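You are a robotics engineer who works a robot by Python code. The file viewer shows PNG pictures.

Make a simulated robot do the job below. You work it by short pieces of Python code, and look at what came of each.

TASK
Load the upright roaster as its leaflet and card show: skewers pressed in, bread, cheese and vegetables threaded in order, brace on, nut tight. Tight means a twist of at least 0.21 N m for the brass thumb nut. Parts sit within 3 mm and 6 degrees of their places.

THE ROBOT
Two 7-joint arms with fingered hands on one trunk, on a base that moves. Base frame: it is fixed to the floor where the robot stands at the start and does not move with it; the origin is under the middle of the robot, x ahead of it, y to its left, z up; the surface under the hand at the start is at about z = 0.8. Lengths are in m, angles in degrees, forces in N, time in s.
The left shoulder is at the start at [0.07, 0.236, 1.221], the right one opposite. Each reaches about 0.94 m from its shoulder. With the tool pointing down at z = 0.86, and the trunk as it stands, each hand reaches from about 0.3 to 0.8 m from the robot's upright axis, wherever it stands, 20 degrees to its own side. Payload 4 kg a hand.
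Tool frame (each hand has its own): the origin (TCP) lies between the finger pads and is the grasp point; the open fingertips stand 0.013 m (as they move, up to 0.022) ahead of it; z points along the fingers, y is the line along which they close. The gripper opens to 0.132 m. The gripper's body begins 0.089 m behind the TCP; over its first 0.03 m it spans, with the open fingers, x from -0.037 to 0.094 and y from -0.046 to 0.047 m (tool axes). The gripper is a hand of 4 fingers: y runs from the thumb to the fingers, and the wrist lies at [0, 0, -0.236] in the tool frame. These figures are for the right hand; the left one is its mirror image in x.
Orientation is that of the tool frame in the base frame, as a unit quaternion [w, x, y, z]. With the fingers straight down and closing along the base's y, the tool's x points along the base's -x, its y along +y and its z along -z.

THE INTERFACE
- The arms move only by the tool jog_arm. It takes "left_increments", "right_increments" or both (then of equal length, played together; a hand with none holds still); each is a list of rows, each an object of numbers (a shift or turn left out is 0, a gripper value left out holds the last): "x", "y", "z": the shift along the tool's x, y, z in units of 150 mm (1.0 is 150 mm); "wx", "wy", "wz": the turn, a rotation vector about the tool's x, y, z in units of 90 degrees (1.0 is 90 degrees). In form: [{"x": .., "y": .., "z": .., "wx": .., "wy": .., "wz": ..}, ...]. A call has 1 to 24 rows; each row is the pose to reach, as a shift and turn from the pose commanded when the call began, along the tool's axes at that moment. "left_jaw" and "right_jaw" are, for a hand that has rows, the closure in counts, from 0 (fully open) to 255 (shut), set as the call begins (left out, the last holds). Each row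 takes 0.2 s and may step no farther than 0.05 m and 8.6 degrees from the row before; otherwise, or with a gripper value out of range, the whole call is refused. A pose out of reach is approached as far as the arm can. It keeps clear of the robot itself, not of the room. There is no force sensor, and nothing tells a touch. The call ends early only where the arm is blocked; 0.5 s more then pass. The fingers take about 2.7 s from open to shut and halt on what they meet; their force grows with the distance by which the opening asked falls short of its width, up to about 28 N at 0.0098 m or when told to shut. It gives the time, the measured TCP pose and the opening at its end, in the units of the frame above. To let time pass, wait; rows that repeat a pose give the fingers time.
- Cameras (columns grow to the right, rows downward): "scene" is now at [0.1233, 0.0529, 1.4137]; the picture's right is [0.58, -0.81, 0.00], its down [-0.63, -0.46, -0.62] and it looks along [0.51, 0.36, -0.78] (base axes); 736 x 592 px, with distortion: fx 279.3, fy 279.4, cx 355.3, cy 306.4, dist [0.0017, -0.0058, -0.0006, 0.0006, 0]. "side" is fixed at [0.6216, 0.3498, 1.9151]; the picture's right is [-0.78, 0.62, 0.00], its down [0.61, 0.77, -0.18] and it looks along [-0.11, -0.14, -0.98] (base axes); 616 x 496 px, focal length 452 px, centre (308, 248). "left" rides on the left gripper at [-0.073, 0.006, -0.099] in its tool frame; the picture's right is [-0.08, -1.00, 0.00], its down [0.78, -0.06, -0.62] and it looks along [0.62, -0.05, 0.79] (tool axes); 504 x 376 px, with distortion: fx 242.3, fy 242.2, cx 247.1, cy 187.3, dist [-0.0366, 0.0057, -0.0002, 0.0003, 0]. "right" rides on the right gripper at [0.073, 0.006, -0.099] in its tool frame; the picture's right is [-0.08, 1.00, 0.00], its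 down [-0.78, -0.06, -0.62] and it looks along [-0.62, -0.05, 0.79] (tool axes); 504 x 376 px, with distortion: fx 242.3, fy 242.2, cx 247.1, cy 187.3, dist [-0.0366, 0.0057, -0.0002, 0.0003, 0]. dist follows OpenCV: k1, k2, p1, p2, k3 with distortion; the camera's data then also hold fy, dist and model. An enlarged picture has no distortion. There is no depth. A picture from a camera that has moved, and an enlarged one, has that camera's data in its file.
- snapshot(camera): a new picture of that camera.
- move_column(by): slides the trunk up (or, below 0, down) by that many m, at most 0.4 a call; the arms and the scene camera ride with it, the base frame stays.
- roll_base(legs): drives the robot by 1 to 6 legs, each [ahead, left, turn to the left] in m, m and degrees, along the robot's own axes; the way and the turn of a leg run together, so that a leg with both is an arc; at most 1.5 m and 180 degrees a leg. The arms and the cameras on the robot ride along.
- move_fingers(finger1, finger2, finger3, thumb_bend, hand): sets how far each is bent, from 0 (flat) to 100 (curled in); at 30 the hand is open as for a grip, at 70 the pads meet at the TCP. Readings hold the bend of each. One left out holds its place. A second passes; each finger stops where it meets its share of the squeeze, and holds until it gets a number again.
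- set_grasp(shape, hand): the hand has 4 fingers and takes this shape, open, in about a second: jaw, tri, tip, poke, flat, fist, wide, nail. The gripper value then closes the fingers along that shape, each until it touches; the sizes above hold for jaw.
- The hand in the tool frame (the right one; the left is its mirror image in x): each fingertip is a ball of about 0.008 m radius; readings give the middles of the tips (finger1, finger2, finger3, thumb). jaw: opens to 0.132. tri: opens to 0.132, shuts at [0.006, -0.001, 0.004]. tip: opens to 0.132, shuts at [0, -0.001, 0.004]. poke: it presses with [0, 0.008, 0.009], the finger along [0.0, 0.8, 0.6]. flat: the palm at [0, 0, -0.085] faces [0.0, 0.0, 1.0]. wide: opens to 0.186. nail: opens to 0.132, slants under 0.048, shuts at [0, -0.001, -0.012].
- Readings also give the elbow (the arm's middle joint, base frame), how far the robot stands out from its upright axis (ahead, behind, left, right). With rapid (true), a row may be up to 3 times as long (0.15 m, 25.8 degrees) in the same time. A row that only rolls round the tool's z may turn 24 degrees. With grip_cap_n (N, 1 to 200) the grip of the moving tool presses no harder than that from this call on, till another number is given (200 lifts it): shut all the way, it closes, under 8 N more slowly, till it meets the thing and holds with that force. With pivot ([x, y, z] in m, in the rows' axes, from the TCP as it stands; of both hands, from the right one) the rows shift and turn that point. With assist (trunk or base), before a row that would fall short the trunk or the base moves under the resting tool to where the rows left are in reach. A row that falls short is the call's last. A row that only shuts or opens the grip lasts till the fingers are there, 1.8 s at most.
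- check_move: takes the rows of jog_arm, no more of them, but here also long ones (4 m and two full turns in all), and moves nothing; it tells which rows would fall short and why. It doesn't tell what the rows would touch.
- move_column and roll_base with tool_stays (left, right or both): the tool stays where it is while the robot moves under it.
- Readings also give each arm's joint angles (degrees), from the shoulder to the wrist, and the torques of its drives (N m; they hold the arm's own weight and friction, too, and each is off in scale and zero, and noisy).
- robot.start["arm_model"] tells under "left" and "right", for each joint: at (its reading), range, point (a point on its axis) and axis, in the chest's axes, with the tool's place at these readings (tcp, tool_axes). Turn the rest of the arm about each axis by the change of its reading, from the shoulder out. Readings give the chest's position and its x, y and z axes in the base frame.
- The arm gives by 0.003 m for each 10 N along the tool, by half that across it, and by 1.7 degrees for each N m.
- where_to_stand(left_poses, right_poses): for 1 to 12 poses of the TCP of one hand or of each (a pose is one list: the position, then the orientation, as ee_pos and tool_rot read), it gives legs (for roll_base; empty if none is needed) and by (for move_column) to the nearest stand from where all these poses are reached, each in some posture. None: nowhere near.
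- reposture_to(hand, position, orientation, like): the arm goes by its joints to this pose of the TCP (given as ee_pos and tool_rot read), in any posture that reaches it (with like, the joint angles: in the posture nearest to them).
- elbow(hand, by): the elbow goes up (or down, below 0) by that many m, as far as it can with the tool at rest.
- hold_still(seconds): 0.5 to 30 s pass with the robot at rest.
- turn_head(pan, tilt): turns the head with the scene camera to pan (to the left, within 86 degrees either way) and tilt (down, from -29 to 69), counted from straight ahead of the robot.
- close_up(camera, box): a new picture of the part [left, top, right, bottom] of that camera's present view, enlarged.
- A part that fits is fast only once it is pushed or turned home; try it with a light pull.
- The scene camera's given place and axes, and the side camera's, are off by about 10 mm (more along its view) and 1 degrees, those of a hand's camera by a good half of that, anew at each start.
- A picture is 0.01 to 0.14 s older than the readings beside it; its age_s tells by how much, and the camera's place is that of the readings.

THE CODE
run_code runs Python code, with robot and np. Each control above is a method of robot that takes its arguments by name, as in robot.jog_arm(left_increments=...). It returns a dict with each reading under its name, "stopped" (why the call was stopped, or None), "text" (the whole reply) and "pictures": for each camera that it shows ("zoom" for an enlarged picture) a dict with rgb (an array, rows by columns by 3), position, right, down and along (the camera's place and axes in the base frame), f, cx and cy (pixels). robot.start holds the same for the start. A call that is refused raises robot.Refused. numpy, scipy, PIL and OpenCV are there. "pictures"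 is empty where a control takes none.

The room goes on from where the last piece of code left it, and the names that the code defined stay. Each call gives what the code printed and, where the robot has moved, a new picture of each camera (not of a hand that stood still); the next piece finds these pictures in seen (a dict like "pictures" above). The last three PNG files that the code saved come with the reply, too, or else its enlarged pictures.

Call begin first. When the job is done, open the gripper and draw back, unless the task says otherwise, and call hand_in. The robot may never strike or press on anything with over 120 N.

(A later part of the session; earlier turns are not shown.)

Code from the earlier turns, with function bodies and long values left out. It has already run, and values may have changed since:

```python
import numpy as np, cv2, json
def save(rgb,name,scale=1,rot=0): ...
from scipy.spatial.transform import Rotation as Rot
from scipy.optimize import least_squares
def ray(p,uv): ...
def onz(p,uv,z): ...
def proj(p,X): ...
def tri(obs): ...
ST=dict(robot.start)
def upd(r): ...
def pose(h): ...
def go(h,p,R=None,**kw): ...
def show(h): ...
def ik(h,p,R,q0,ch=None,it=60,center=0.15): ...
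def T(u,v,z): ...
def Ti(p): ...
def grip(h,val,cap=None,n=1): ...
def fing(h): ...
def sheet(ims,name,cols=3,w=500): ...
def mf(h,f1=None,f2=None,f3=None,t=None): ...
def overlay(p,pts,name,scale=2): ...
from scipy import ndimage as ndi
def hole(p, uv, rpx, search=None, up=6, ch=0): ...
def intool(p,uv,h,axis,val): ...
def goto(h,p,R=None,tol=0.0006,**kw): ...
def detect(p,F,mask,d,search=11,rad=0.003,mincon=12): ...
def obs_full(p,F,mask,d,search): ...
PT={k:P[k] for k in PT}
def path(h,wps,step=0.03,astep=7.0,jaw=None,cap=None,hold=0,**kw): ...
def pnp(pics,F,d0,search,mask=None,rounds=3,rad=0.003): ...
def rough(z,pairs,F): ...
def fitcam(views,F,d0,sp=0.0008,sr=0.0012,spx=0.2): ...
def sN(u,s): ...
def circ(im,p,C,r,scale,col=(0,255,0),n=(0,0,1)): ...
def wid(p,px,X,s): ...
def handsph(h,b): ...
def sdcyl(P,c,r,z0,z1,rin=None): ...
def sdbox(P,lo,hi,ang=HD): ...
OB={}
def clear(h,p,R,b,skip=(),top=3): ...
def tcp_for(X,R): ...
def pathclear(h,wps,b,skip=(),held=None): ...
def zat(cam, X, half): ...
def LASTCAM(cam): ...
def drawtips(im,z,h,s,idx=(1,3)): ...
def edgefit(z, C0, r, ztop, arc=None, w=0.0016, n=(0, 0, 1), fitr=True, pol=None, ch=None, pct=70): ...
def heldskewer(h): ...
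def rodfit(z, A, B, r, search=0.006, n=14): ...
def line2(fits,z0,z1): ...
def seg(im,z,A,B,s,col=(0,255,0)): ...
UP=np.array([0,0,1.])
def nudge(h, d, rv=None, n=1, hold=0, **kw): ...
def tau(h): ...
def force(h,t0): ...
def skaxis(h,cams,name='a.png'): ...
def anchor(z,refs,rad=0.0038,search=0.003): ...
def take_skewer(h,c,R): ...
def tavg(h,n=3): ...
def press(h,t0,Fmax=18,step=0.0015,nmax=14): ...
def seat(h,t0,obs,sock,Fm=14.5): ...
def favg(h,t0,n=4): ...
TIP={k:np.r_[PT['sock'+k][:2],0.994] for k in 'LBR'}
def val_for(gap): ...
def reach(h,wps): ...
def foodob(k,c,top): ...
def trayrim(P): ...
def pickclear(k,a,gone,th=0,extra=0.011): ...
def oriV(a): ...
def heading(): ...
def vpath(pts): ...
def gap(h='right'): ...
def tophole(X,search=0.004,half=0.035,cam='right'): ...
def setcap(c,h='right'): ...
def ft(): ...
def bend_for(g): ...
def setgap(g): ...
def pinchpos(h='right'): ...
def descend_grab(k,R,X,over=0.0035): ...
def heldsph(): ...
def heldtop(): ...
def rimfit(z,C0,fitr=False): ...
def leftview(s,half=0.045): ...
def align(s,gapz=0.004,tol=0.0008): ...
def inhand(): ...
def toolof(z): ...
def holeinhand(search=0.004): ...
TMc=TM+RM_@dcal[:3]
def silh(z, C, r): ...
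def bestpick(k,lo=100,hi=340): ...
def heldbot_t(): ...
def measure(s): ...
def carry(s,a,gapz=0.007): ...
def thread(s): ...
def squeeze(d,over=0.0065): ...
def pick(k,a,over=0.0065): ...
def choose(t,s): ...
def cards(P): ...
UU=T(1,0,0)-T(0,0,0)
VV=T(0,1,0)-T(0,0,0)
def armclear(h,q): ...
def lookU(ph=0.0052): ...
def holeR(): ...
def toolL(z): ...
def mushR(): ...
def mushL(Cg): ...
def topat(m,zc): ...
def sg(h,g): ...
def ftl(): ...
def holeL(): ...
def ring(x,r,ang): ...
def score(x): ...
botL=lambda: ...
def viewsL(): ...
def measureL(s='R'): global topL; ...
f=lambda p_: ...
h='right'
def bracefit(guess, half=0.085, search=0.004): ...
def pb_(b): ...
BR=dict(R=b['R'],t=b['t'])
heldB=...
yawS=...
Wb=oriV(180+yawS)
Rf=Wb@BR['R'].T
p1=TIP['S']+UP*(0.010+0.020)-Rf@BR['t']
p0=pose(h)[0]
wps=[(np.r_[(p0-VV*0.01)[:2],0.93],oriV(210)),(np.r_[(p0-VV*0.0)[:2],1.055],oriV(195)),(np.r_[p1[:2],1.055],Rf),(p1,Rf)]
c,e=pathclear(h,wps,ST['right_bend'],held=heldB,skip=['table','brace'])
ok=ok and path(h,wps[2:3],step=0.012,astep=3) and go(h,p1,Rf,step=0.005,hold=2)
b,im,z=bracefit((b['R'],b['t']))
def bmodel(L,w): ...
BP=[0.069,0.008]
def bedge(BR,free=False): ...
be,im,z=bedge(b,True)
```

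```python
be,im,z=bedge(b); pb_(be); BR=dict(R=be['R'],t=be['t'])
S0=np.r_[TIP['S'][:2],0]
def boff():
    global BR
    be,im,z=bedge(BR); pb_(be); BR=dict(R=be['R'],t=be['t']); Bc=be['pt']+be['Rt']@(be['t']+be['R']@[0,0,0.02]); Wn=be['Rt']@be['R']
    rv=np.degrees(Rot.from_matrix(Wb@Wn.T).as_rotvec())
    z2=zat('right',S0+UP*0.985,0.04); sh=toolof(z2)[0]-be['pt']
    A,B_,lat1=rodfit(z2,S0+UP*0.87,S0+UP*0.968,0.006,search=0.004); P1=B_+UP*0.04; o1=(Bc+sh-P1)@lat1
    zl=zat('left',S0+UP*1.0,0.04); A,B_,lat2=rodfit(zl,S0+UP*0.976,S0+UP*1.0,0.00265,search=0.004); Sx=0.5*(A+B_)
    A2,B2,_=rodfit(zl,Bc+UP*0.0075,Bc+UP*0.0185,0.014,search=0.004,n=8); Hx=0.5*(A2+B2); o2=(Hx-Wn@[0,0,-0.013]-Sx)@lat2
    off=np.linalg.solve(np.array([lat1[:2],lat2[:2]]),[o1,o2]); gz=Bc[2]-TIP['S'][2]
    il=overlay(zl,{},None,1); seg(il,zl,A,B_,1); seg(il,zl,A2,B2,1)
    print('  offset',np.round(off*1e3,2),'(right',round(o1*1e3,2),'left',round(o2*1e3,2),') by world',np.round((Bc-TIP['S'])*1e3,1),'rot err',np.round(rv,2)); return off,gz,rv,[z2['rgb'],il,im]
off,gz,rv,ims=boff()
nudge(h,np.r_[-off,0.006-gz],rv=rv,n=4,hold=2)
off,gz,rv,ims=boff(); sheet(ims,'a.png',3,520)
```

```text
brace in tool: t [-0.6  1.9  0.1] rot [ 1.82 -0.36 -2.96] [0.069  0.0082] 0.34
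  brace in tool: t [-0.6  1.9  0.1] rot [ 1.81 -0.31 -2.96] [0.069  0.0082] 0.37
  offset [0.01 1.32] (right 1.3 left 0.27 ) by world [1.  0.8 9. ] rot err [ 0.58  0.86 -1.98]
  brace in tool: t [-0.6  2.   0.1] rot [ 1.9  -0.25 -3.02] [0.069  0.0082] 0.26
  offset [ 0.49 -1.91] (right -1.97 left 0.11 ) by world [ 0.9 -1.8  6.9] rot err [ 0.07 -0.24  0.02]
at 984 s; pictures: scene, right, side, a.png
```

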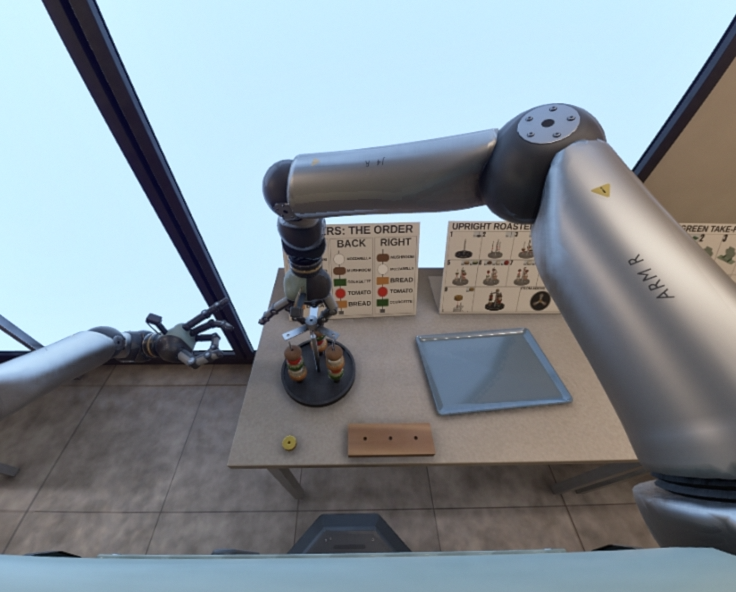

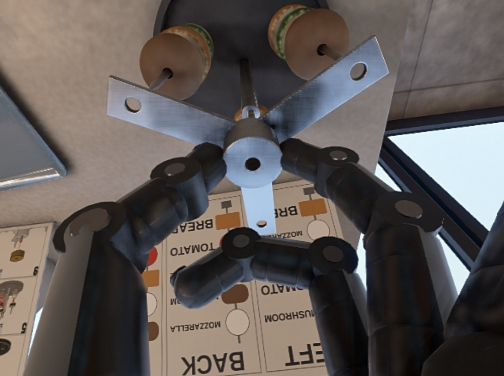

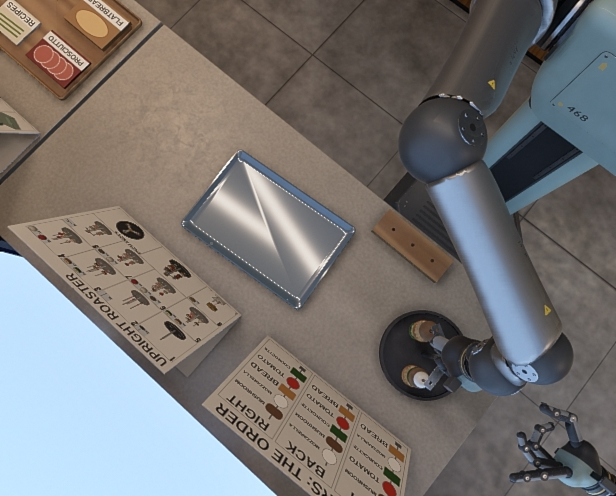

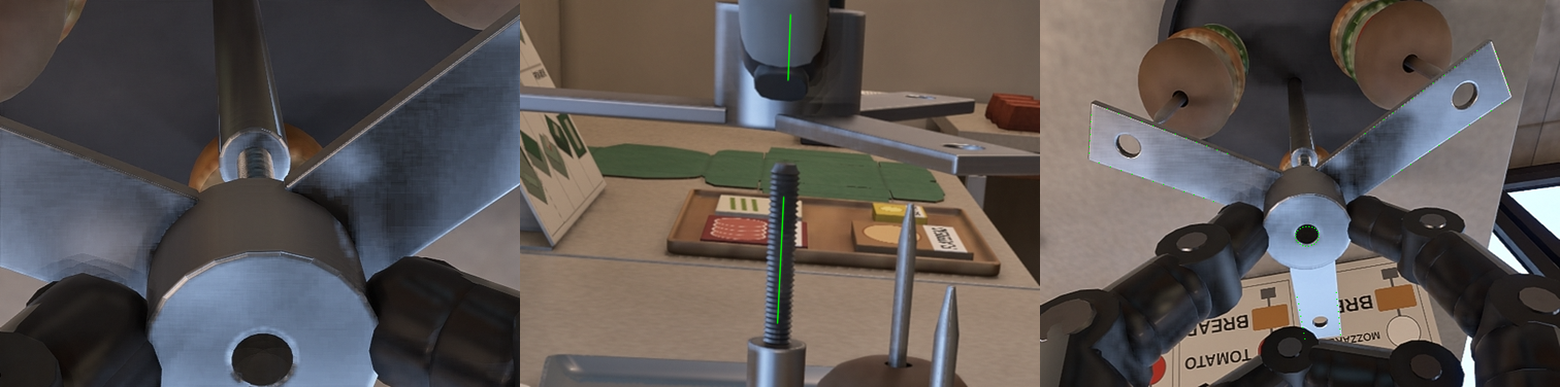

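```python
for it in range(6):
    nudge(h,np.r_[-off*0.8,(0.0035-gz)*0.8],n=2,hold=2); off,gz,rv,ims=boff()
    if np.linalg.norm(off)<0.0008 and abs(gz-0.0035)<0.0015: break
ref=dict(BR); t0=tavg(h,2)
if np.linalg.norm(off)<0.0011:
    nudge(h,np.r_[-off*0.5,-gz-0.003],n=5,hold=2); off,gz,rv,ims2=boff(); print(favg(h,t0,2)); ims=ims+ims2
sheet(ims,'a.png',3,520)
```

```text
brace in tool: t [-0.5  2.   0. ] rot [ 1.95 -0.67 -3.01] [0.069  0.0081] 0.43
  offset [0.44 0.84] (right 0.76 left 0.59 ) by world [0.1 0.1 4.4] rot err [-0.05  0.31  0.11]
  brace in tool: t [-0.7  2.   0.2] rot [ 1.96 -0.1  -3.01] [0.069  0.0082] 0.32
  offset [-0.86  0.17] (right 0.3 left -0.81 ) by world [-0.8 -0.5  2.4] rot err [ 0.18 -0.25 -0.01]
  brace in tool: t [-0.8  1.9  0.3] rot [ 1.83  0.09 -3.06] [0.069  0.0082] 0.37
  offset [-0.28  0.59] (right 0.62 left -0.16 ) by world [-1.  -0.2  3.5] rot err [-0.05 -0.35 -0.05]
  brace in tool: t [-0.7  1.9  0.2] rot [ 1.91 -0.14 -3.05] [0.069  0.0082] 0.43
  offset [0.33 0.06] (right 0.0 left 0.34 ) by world [-0.7 -1.3 -4.5] rot err [ 0.07 -0.21 -0.09]
[ 0.3 -0.1  0.2]
at 989 s; pictures: scene, right, side, a.png
```

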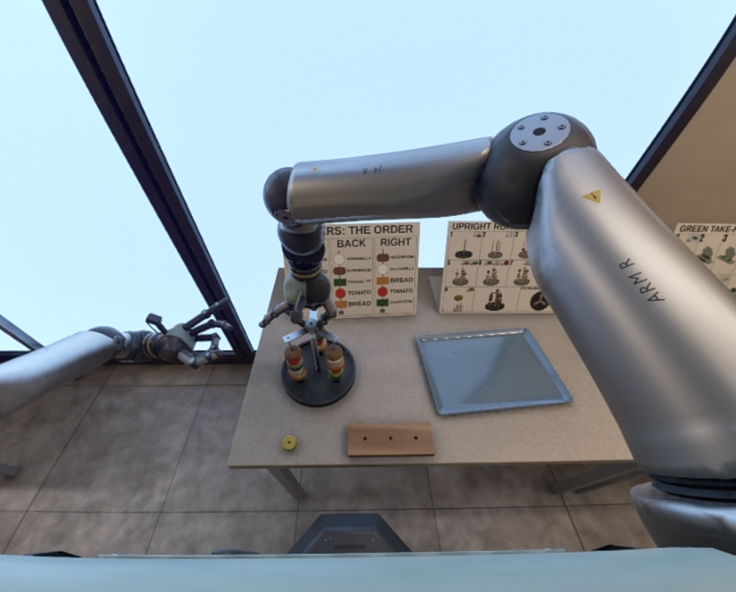

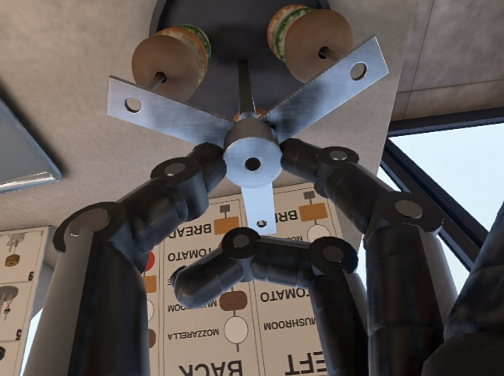

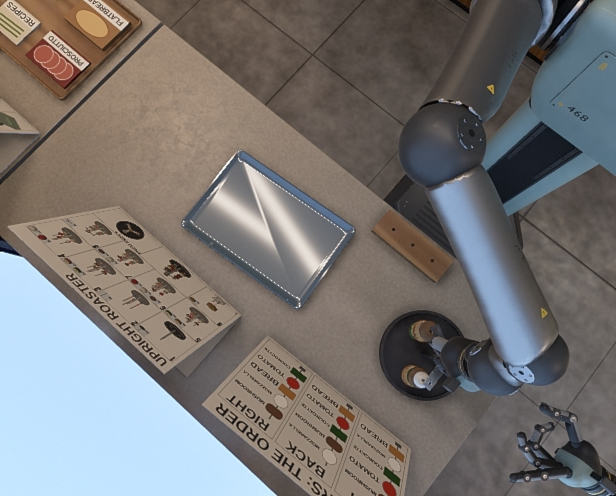

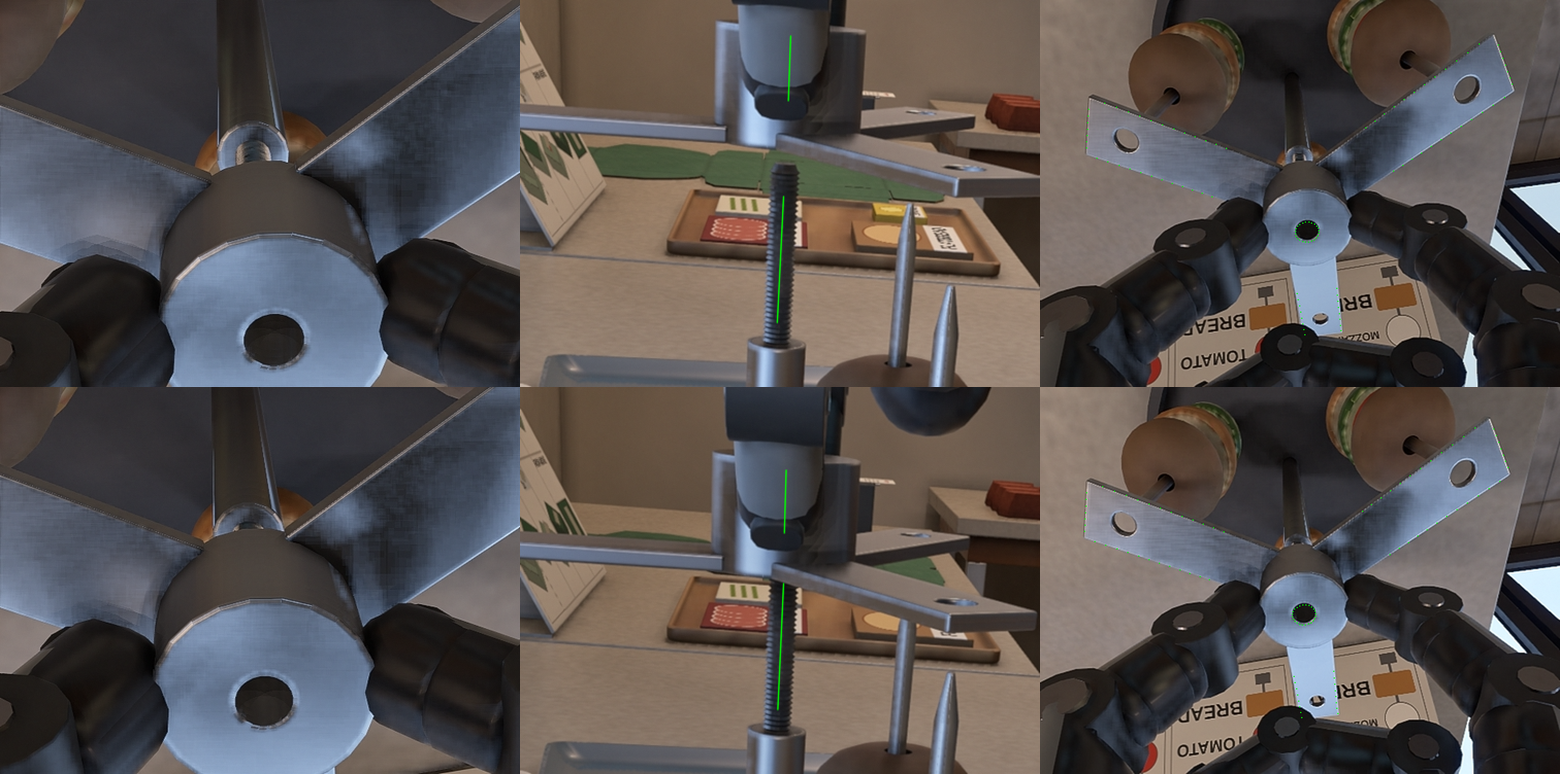

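```python
ims=[]; ok=True
for dz in (0.006,0.005,0.008):
    nudge(h,[0,0,-dz],n=4,hold=2); be,im,z=bedge(BR); pb_(be); F=force(h,t0); print(np.round(F,1))
    dR=np.degrees(Rot.from_matrix(be['R']@ref['R'].T).as_rotvec()); ims+=[zat('left',S0+UP*0.995,0.08)['rgb'],im]
    if np.abs(dR).max()>2.5 or np.abs(be['t']-ref['t']).max()>0.002 or F[2]>6: ok=False; break
print(ok,(be['pt']+be['Rt']@(be['t']+be['R']@[0,0,0.02]))[2]); sheet(ims,'a.png',2,600)
```

```text
brace in tool: t [-0.6  2.1  0.1] rot [ 1.83 -1.33 -3.21] [0.069  0.0082] 0.29
[-0.2  0.4  1.7]
  brace in tool: t [-0.6  2.3  0.2] rot [ 1.89 -0.91 -3.48] [0.069  0.0082] 0.3
[ 0.4  0.1 -0.8]
  brace in tool: t [ 0.4  2.5 -0.7] rot [ 1.76 -3.71 -3.81] [0.069  0.0082] 0.42
[ 0.5  0.6 -1.1]
False 0.9858787529839158
at 993 s; pictures: scene, right, side, a.png
```

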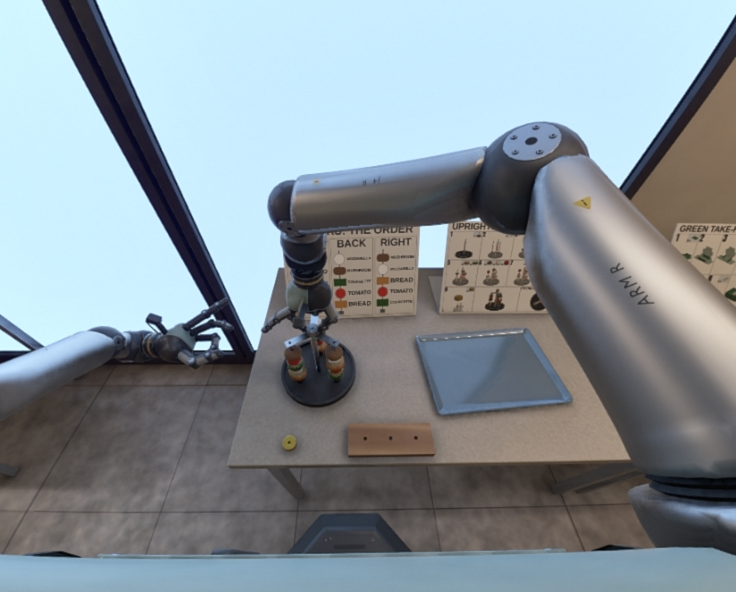

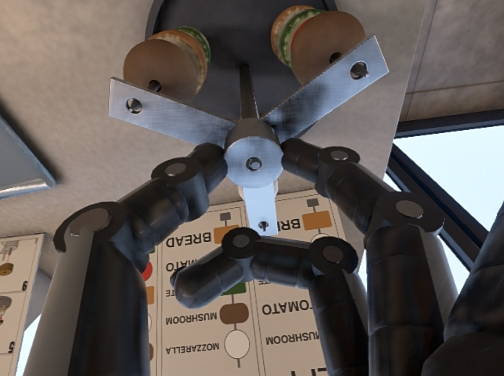

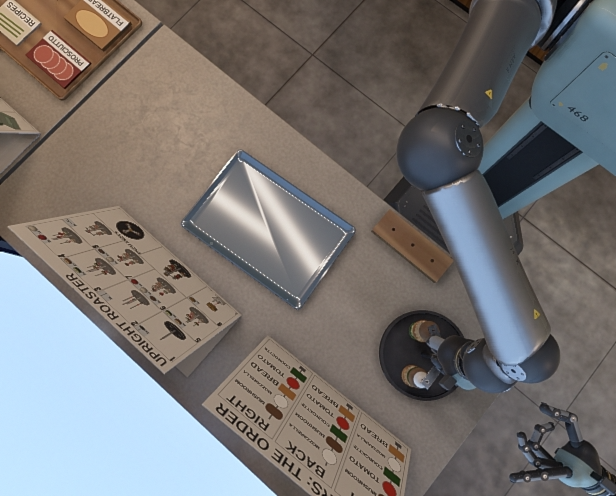

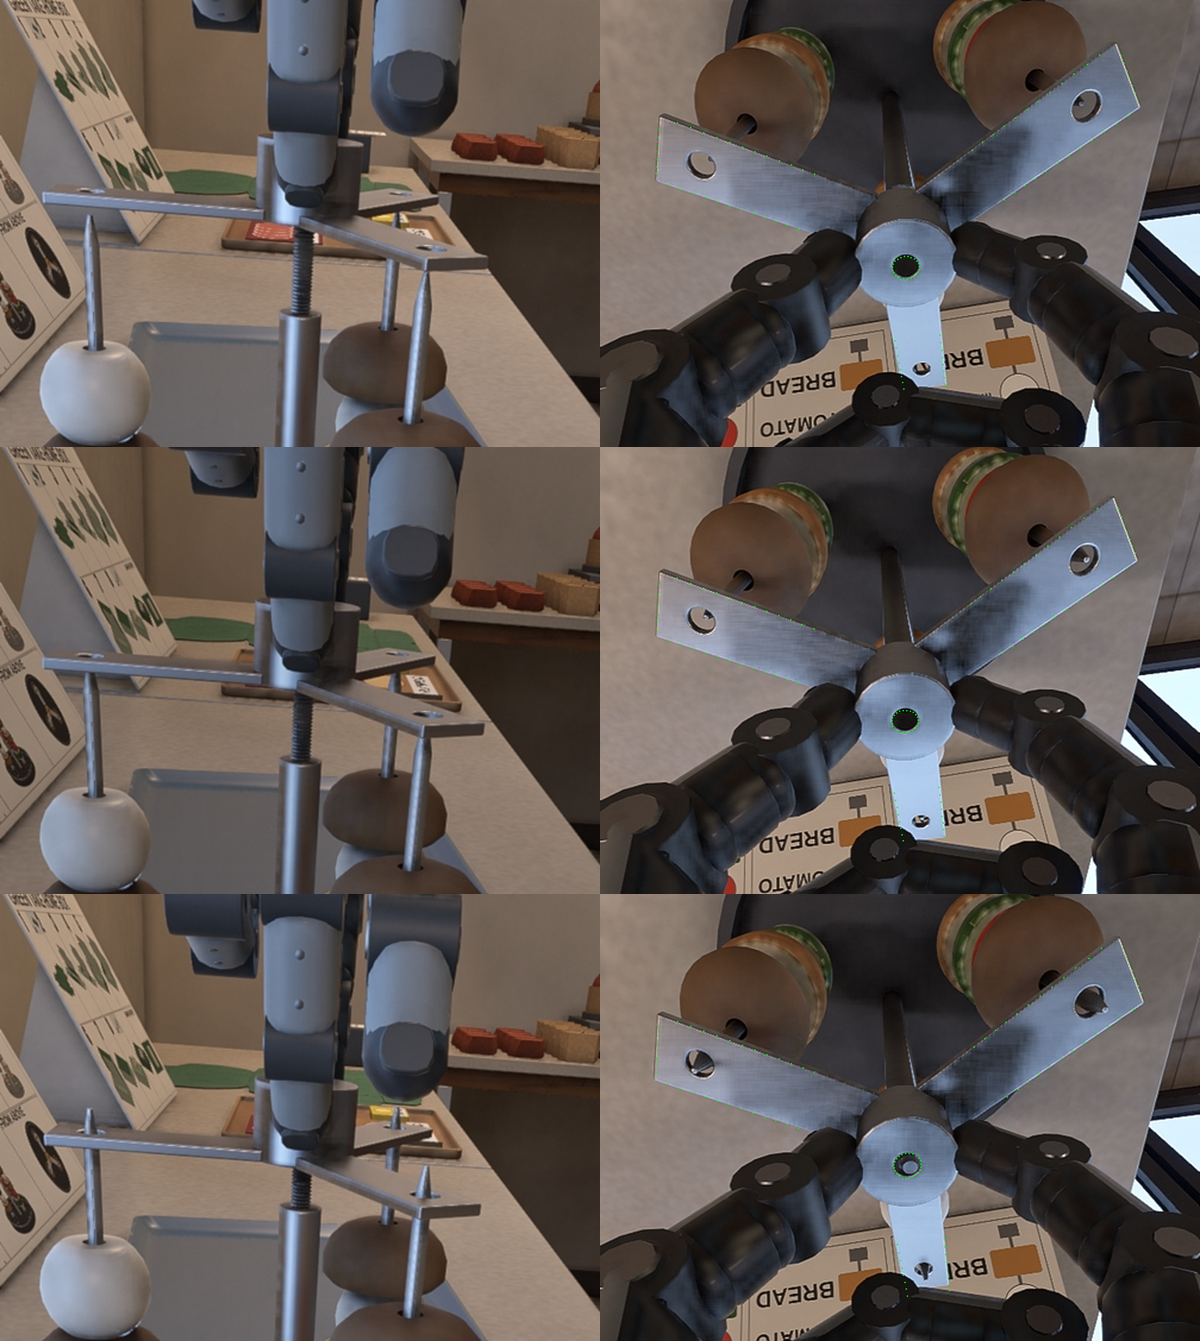

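```python
nudge(h,VV*0.0004-UU*0.0003-UP*0.011,n=6,hold=2); print(np.round(force(h,t0),1)); ims=[zat('left',S0+UP*0.985,0.08)['rgb']]
sg(h,0.040); upd(robot.hold_still(seconds=1.0)); ims.append(zat('left',S0+UP*0.985,0.08)['rgb']); print(ft())
nudge(h,UP*0.05,n=6,hold=1); ims.append(zat('left',S0+UP*0.985,0.08)['rgb']); ims.append(zat('right',S0+UP*0.985,0.09)['rgb']); sheet(ims,'a.png',2,650)
```

```text
[-0.1 -0.2 -0.4]
('fingers', [2.0, 58.0, 100.0, 58.0], [-0.0004, 0.0285, 0.0052], [-0.0002, -0.0299, 0.004], np.float64(41.4), 996.8)
at 998 s; pictures: scene, right, side, a.png
```

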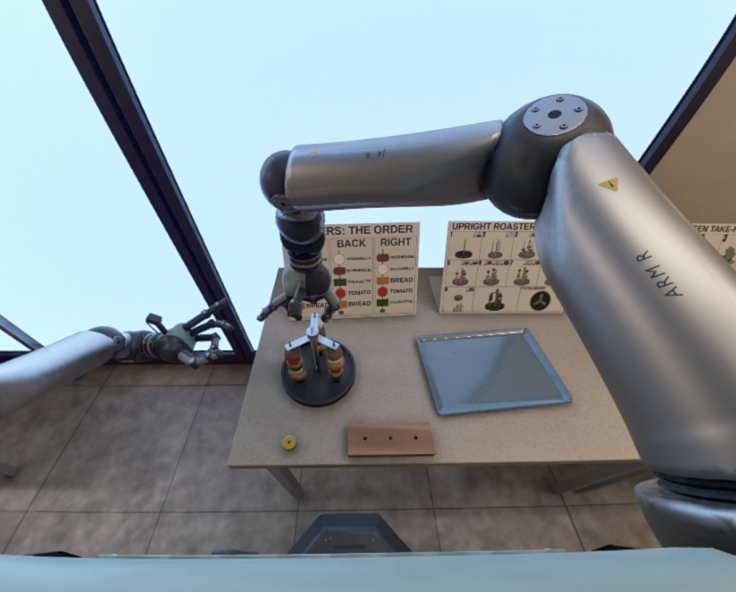

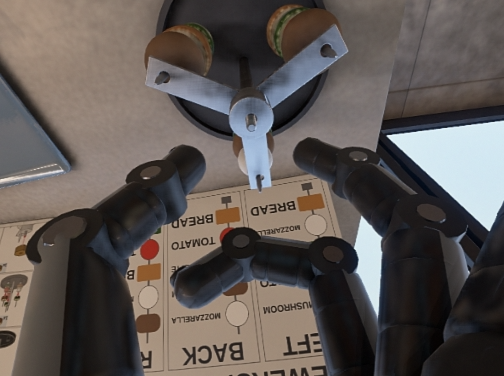

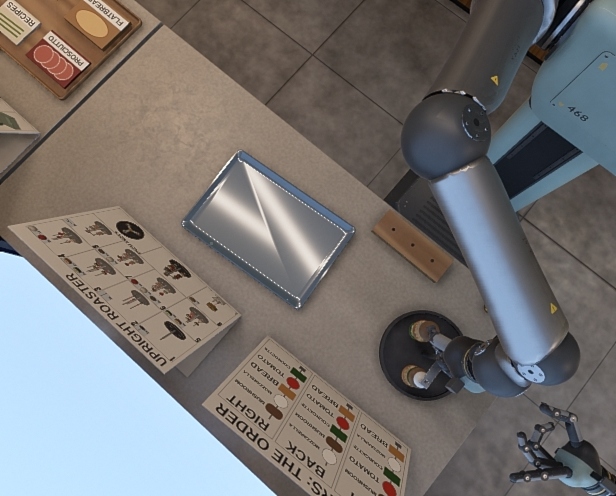

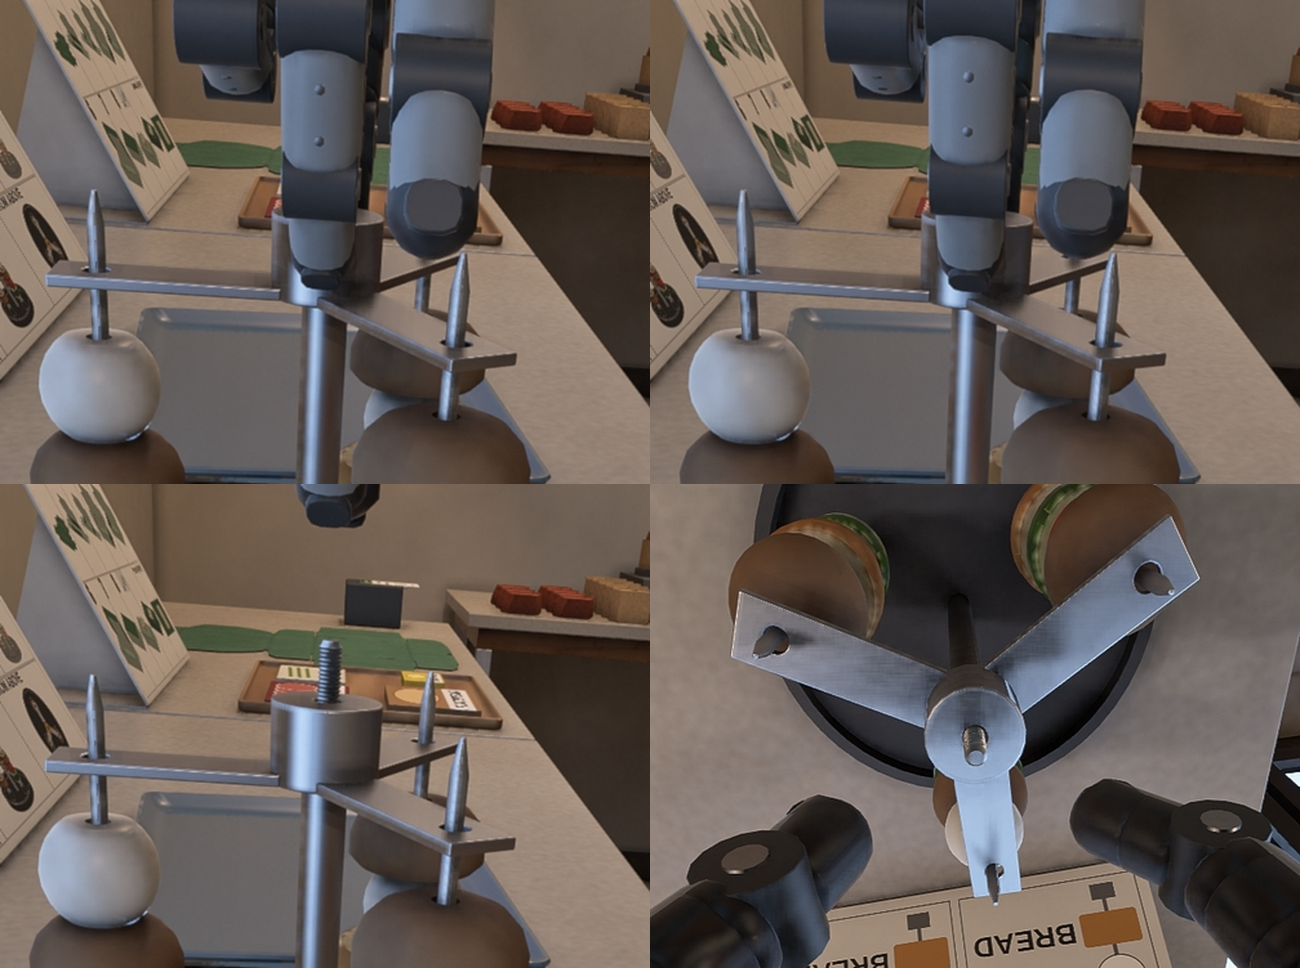

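```python
OB.pop('brace',None)
def brace2(P):
    Q=P-S0; r=np.hypot(Q[:,0],Q[:,1]); return np.minimum(np.hypot(np.maximum(r-0.070,0),np.maximum(np.abs(P[:,2]-0.9735)-0.0015,0)),np.hypot(np.maximum(r-0.014,0),np.maximum(np.abs(P[:,2]-0.982)-0.01,0)))
OB['brace2']=brace2
nudge(h,UP*0.025,n=3); upd(robot.set_grasp(shape='tip',hand=h)); fing(h)
gv=lambda g:int(round(255*(1-g/0.132)))
grip(h,gv(0.046),cap=14); upd(robot.hold_still(seconds=0.5)); fing(h); print(gap())
NUT=np.array(PT['nut']); NUT[2]=0.816
for a in (150,180,210,240,270,300,330,360):
    R=oriV(a); p=tcp_for(NUT-UP*0.0045,R); q0=np.array(ST['right_joint angles']); q0[6]=255-a; q,e,m,P=ik(h,p,R,q0,it=80)
    print(a,clear(h,p,R,(25,56,25,56),['table','nut'],2),np.round(q),round(e,4),round(m))
```

```text
tip gap 0.1314 [0.0, 30.0, 11.0, 33.0] [[0.023, 0.1033, -0.0119], [-0.0001, 0.0734, 0.0052], [-0.0225, 0.0929, -0.0051], [-0.0004, -0.072, 0.0052]]
tip gap 0.046 [3.0, 56.0, 1.0, 56.0] [[0.0225, 0.0995, -0.0086], [0.0, 0.031, 0.0047], [-0.0229, 0.103, -0.0119], [-0.0001, -0.0328, 0.0035]]
0.046799999999999994
150 [(60.8, 'rim', 'f3_2'), (66.6, 'floor', 'f3_2')] [  73.  -13. -108.   82.  -74.  -15.  126.] 0.0 10
180 [(74.1, 'stackL', 'block'), (74.6, 'brace2', 'block')] [  74.  -14. -110.   83.  -72.  -13.   97.] 0.0 9
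210 [(55.3, 'rim', 'th_1'), (62.8, 'floor', 'th_1')] [  75.  -14. -111.   83.  -72.  -13.   67.] 0.0 9
240 [(41.1, 'rim', 'th_1'), (50.1, 'floor', 'th_1')] [  75.  -14. -111.   83.  -71.  -13.   37.] 0.0 9
270 [(41.8, 'rim', 'th_1'), (50.7, 'floor', 'th_1')] [  75.  -14. -111.   83.  -71.  -13.    7.] 0.0 9
300 [(57.1, 'rim', 'th_1'), (64.4, 'floor', 'th_1')] [  75.  -14. -111.   83.  -71.  -13.  -23.] 0.0 9
330 [(51.7, 'rack', 'f1_2'), (52.0, 'brace2', 'cam')] [  75.  -14. -111.   83.  -71.  -13.  -53.] 0.0 9
360 [(42.6, 'stackL', 'cam'), (50.3, 'brace2', 'cam')] [  75.  -14. -111.   83.  -71.  -12.  -83.] 0.0 9
at 1004 s; pictures: scene, right, side
```

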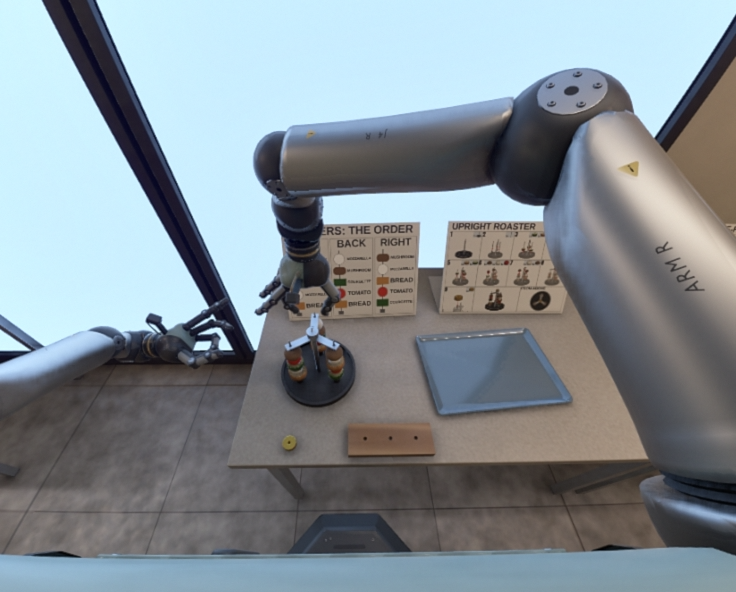

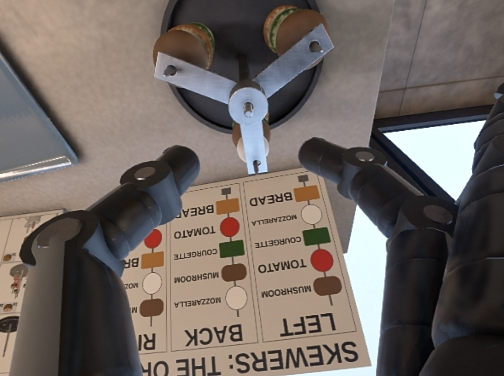

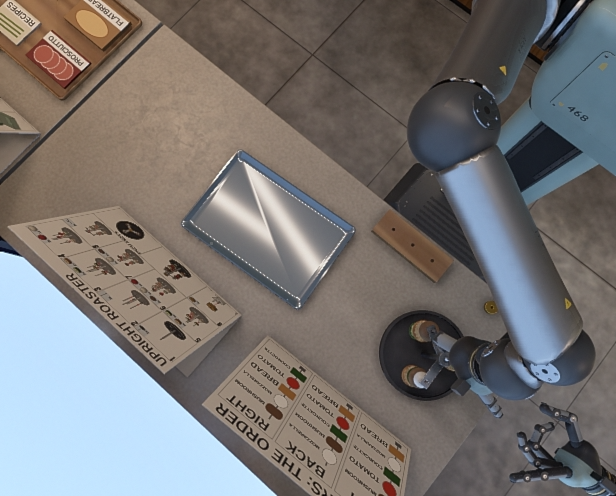

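```python
Rn_=oriV(180); pn=tcp_for(NUT-UP*0.0045,Rn_)
wps=[(T(0.38,0.455,1.055),Rn_),(T(0.354,0.50,0.95),Rn_),(pn+UP*0.03,Rn_)]
c,e=pathclear(h,wps,ST['right_bend'],skip=['table']); ok=c>10 and reach(h,wps) and path(h,wps,hold=1); print(ok); show(h)
z=zat('right',NUT,0.035); dep=(NUT-z['position'])@z['along']; hh=hole(z,proj(z,NUT),0.003*z['f']/dep,0.004*z['f']/dep); print(hh, 2*hh['a']*dep/z['f']); X=onz(z,hh['uv'],NUT[2]); print(Ti(X))
im=overlay(z,{},None,2); circ(im,z,X,0.016,2); circ(im,z,X-UP*0.016,0.016,2); save(im,'a.png',1)
```

```text
clear [(19.9, 'nut', 'f2_2', 39), (54.8, 'post', 'f2_2', 0), (59.9, 'skR', 'th_2', 3), (77.2, 'brace2', 'th_2', 8)] ikerr 0.0 margin 7 elbow z 1.271
True
right [0.2461 0.5697 0.8452] (np.float64(-168.52), np.float64(0.02), np.float64(-0.23)) gap 0.046 q [86.3, -16.4, -116.4, 90.0, -64.8, -3.7, 105.8] t 1007.0
{'uv': array([246.7733, 182.5872]), 'a': 24.13120460510254, 'b': 23.454065322875977, 'con': 65.74191284179688, 'err': 0.015947982750939338} 0.006800450502019595
[0.3532 0.5103 0.816 ]
at 1007 s; pictures: scene, right, side, a.png
```

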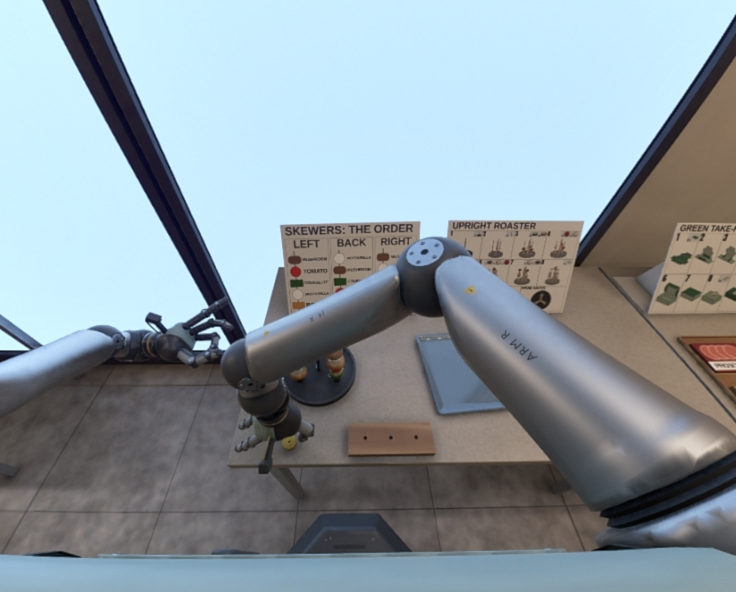

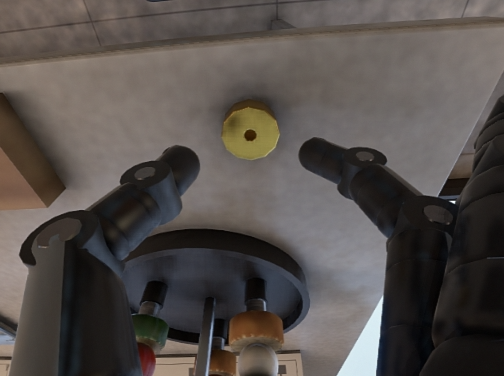

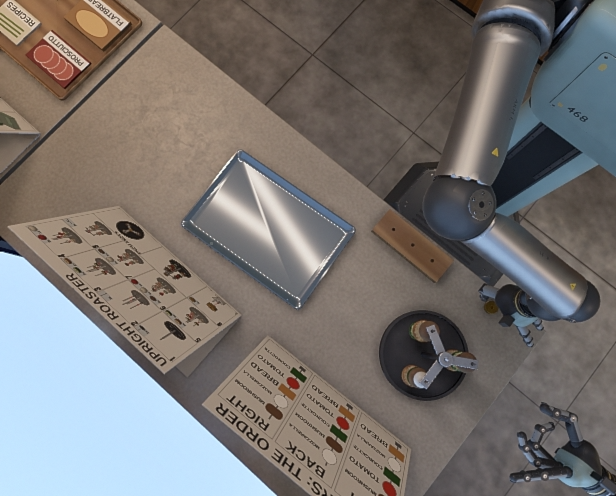

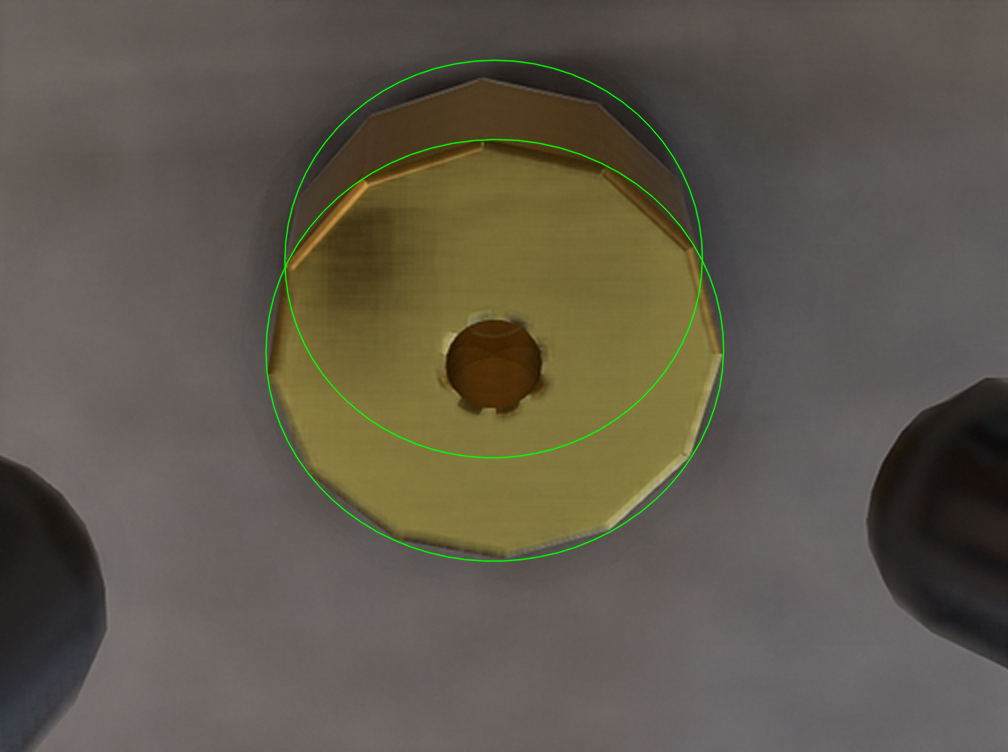

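```python
obs=[(z,hh['uv'])]; ims=[]
for cam in ('scene','side'):
    zz=zat(cam,X,0.03); dep=(X-zz['position'])@zz['along']; h2=hole(zz,proj(zz,X),0.0033*zz['f']/dep,0.005*zz['f']/dep); print(cam,h2)
    if h2 and h2['err']<0.05: obs.append((zz,h2['uv']))
    u=proj(zz,X).astype(int); w_=int(0.03*zz['f']/dep); ims.append(cv2.resize(np.array(zz['rgb'])[u[1]-w_:u[1]+w_,u[0]-w_:u[0]+w_],(500,500),interpolation=cv2.INTER_CUBIC))
Xn,e=tri(obs); print(Ti(Xn),e)
mf('left',None,None,None,75); ims.append(zat('left',X,0.04)['rgb']); sheet(ims,'a.png',3,520)
```

```text
scene {'uv': array([366.4798, 289.9133]), 'a': 9.603748321533203, 'b': 7.95304536819458, 'con': 76.11782836914062, 'err': 0.008216085731108103}
side {'uv': array([295.414, 250.45 ]), 'a': 10.71560001373291, 'b': 9.14172077178955, 'con': 1.7513294219970703, 'err': 0.20468543746884654}
[0.3532 0.5106 0.8169] [0.0005429281605944698, 0.0005429281605943082]
at 1008 s; pictures: scene, left, side, a.png
```

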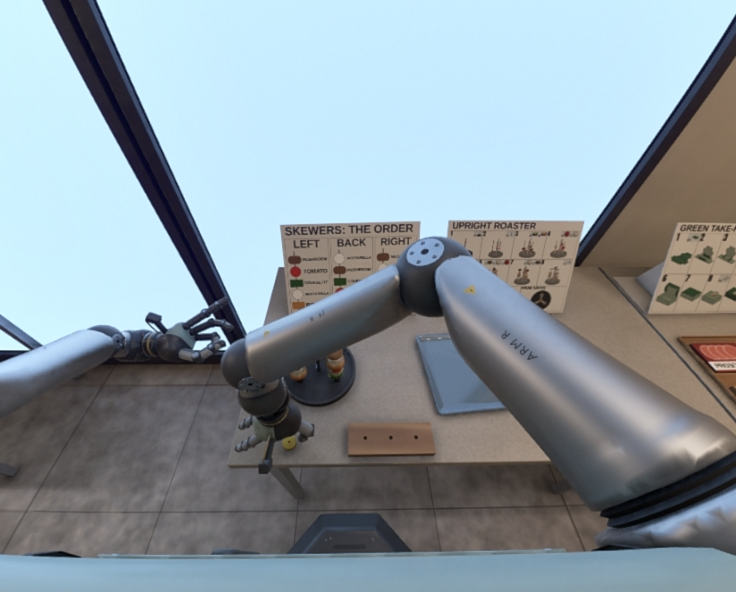

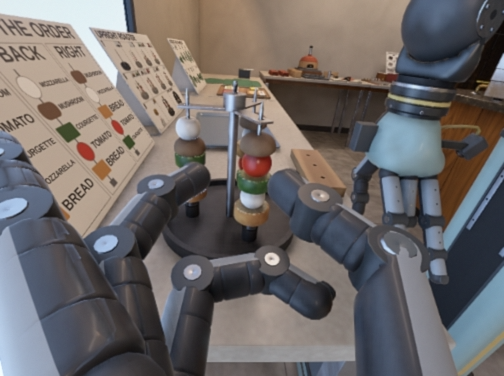

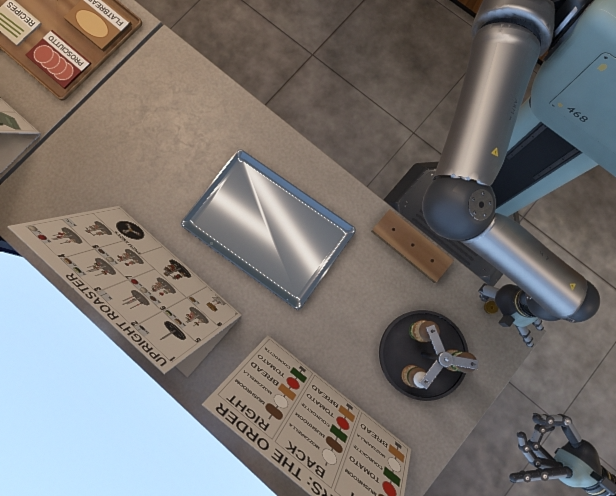

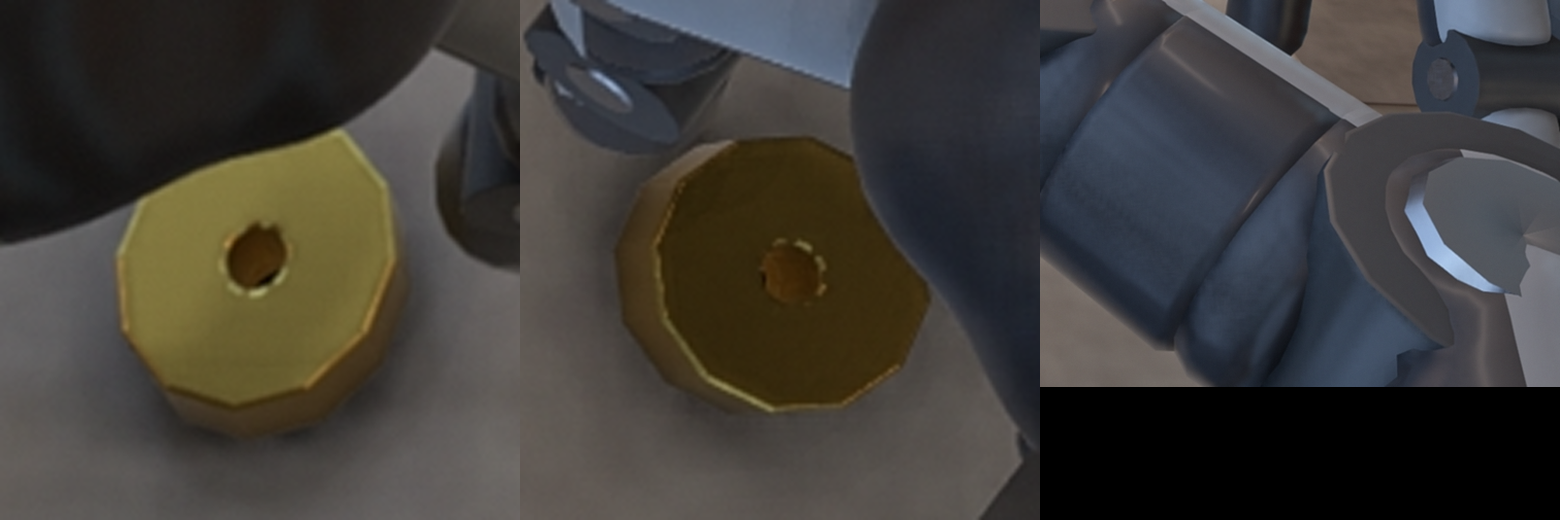

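```python
mf('left',None,None,None,22)
NH=[0.0135]; NR=0.016
def nmodel(R_,t_,hgt):
    P=[];N=[]; cam=R_.T@(TMc-t_); ap=NR*np.cos(np.pi/12)
    for i in range(12):
        a=np.radians(30*i); e1=np.array([np.cos(a),np.sin(a),0]); e2=np.array([-np.sin(a),np.cos(a),0]); facing=(cam-e1*ap)@e1>0.004
        if abs((R_@e1)[1])>0.93: continue
        for s in (-0.003,-0.0015,0,0.0015,0.003):
            P.append(e1*ap+e2*s+[0,0,0.0004]); N.append(e1)
            if facing: P.append(e1*ap+e2*s+[0,0,hgt]); N.append(e1)
    return np.array(P),np.array(N)
def nutfit(g,free=False,level=None,wds=(7,4,3)):
    pt,Rt=pose('right'); z=zat('right',pt+Rt@(g['t']+[0,0,0.004]),0.03); pt,Rt=toolof(z)
    img=np.log(np.asarray(z['rgb']).astype(np.float32)+15); img=np.stack([ndi.gaussian_filter(img[...,c],1.0) for c in range(3)],-1)
    Xe=pt+Rt@g['t']; dep=(Xe-z['position'])@z['along']; hh=hole(z,proj(z,Xe),0.0033*z['f']/dep,0.004*z['f']/dep); t_=g['t'].copy(); hu=None
    if hh and hh['err']<0.06 and hh['con']>20:
        o,v=ray(z,hh['uv']); ot,vt=Rt.T@(o-pt),Rt.T@v; t_=ot+vt*(t_[2]-ot[2])/vt[2]; hu=hh['uv']
    def W(x,P): return pt+(x[3:6]+P@(Rot.from_rotvec(x[:3]).as_matrix()@g['R']).T)@Rt.T
    def samp(x,wd,P,N):
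        u=proj(z,W(x,P)); tg=proj(z,W(x,P+np.cross([0,0,1],N)*0.001))-u; n=np.c_[tg[:,1],-tg[:,0]]; n/=np.linalg.norm(n,axis=1)[:,None]
        s=np.linspace(-wd,wd,41); uv=u[:,None]+s[None,:,None]*n[:,None]
        pr=np.stack([ndi.map_coordinates(img[...,c],[uv[...,1],uv[...,0]],order=1,mode='nearest') for c in range(3)],-1); gg=np.linalg.norm(np.gradient(pr,axis=1),axis=2); return uv,gg,n
    sc=[]
    for y in np.radians(np.arange(-15,15,1.5)):
      for dz in (-0.002,-0.001,0,0.001,0.002):
        x=np.r_[0,0,y,TMc+(t_-TMc)*(1+dz/(t_-TMc)[2]),NH[0]]; P,N=nmodel(Rot.from_rotvec(x[:3]).as_matrix()@g['R'],t_,NH[0]); sc.append((np.sqrt(samp(x,1.5,P,N)[1].mean(1)).mean(),x))
    x=max(sc,key=lambda a:a[0])[1]
    for wd in wds:
        Rk=Rot.from_rotvec(x[:3]).as_matrix()@g['R']; tk=x[3:6].copy(); P,N=nmodel(Rk,tk,x[6]); uv,gg,n=samp(x,wd,P,N); E=uv[np.arange(len(uv)),gg[:,1:-1].argmax(1)+1]
        def f(y):
            r_=[((proj(z,W(y,nmodel(Rk,tk,y[6])[0]))-E)*n).sum(1)/0.7,[(y[6]-NH[0])*(100 if free else 1e5)]]
            if level is not None: r_.append((Rt@Rot.from_rotvec(y[:3]).as_matrix()@g['R'])[:2,2]*level)
            return np.concatenate(r_)
        r=least_squares(f,x,loss='cauchy',x_scale=[1,1,1,.02,.02,.02,.02]); x=r.x
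    im=cv2.resize(np.array(z['rgb']),None,fx=2,fy=2,interpolation=cv2.INTER_CUBIC)
    for u in proj(z,W(x,nmodel(Rk,tk,x[6])[0])): cv2.circle(im,(int(round(2*u[0]+.5)),int(round(2*u[1]+.5))),2,(0,255,0),-1)
    return dict(R=Rot.from_rotvec(x[:3]).as_matrix()@g['R'],t=x[3:6],n=round(x[6]*1e3,2),res=round(float(np.median(np.abs(r.fun)))*0.7,2),pt=pt,Rt=Rt),im,z
def pn_(b): print('  nut in tool: t',np.round(b['t']*1e3,1),'axis tilt',np.round(np.degrees(b['R'][:2,2]),1),'yaw',round(np.degrees(np.arctan2(b['R'][1,0],b['R'][0,0])),1),'h',b['n'],b['res'],'top z',round((b['pt']+b['Rt']@b['t'])[2],4))
pt,Rt=pose(h); nb,im,z=nutfit(dict(R=np.eye(3),t=Rt.T@(np.r_[X[:2],0.8135]-pt)),True,300); pn_(nb); save(im,'a.png',1)
```

```text
nut in tool: t [-0.1  0.9 29. ] axis tilt [1.8 2.4] yaw -13.8 h 13.06 0.23 top z 0.8159
at 1009 s; pictures: scene, left, side, a.png
```

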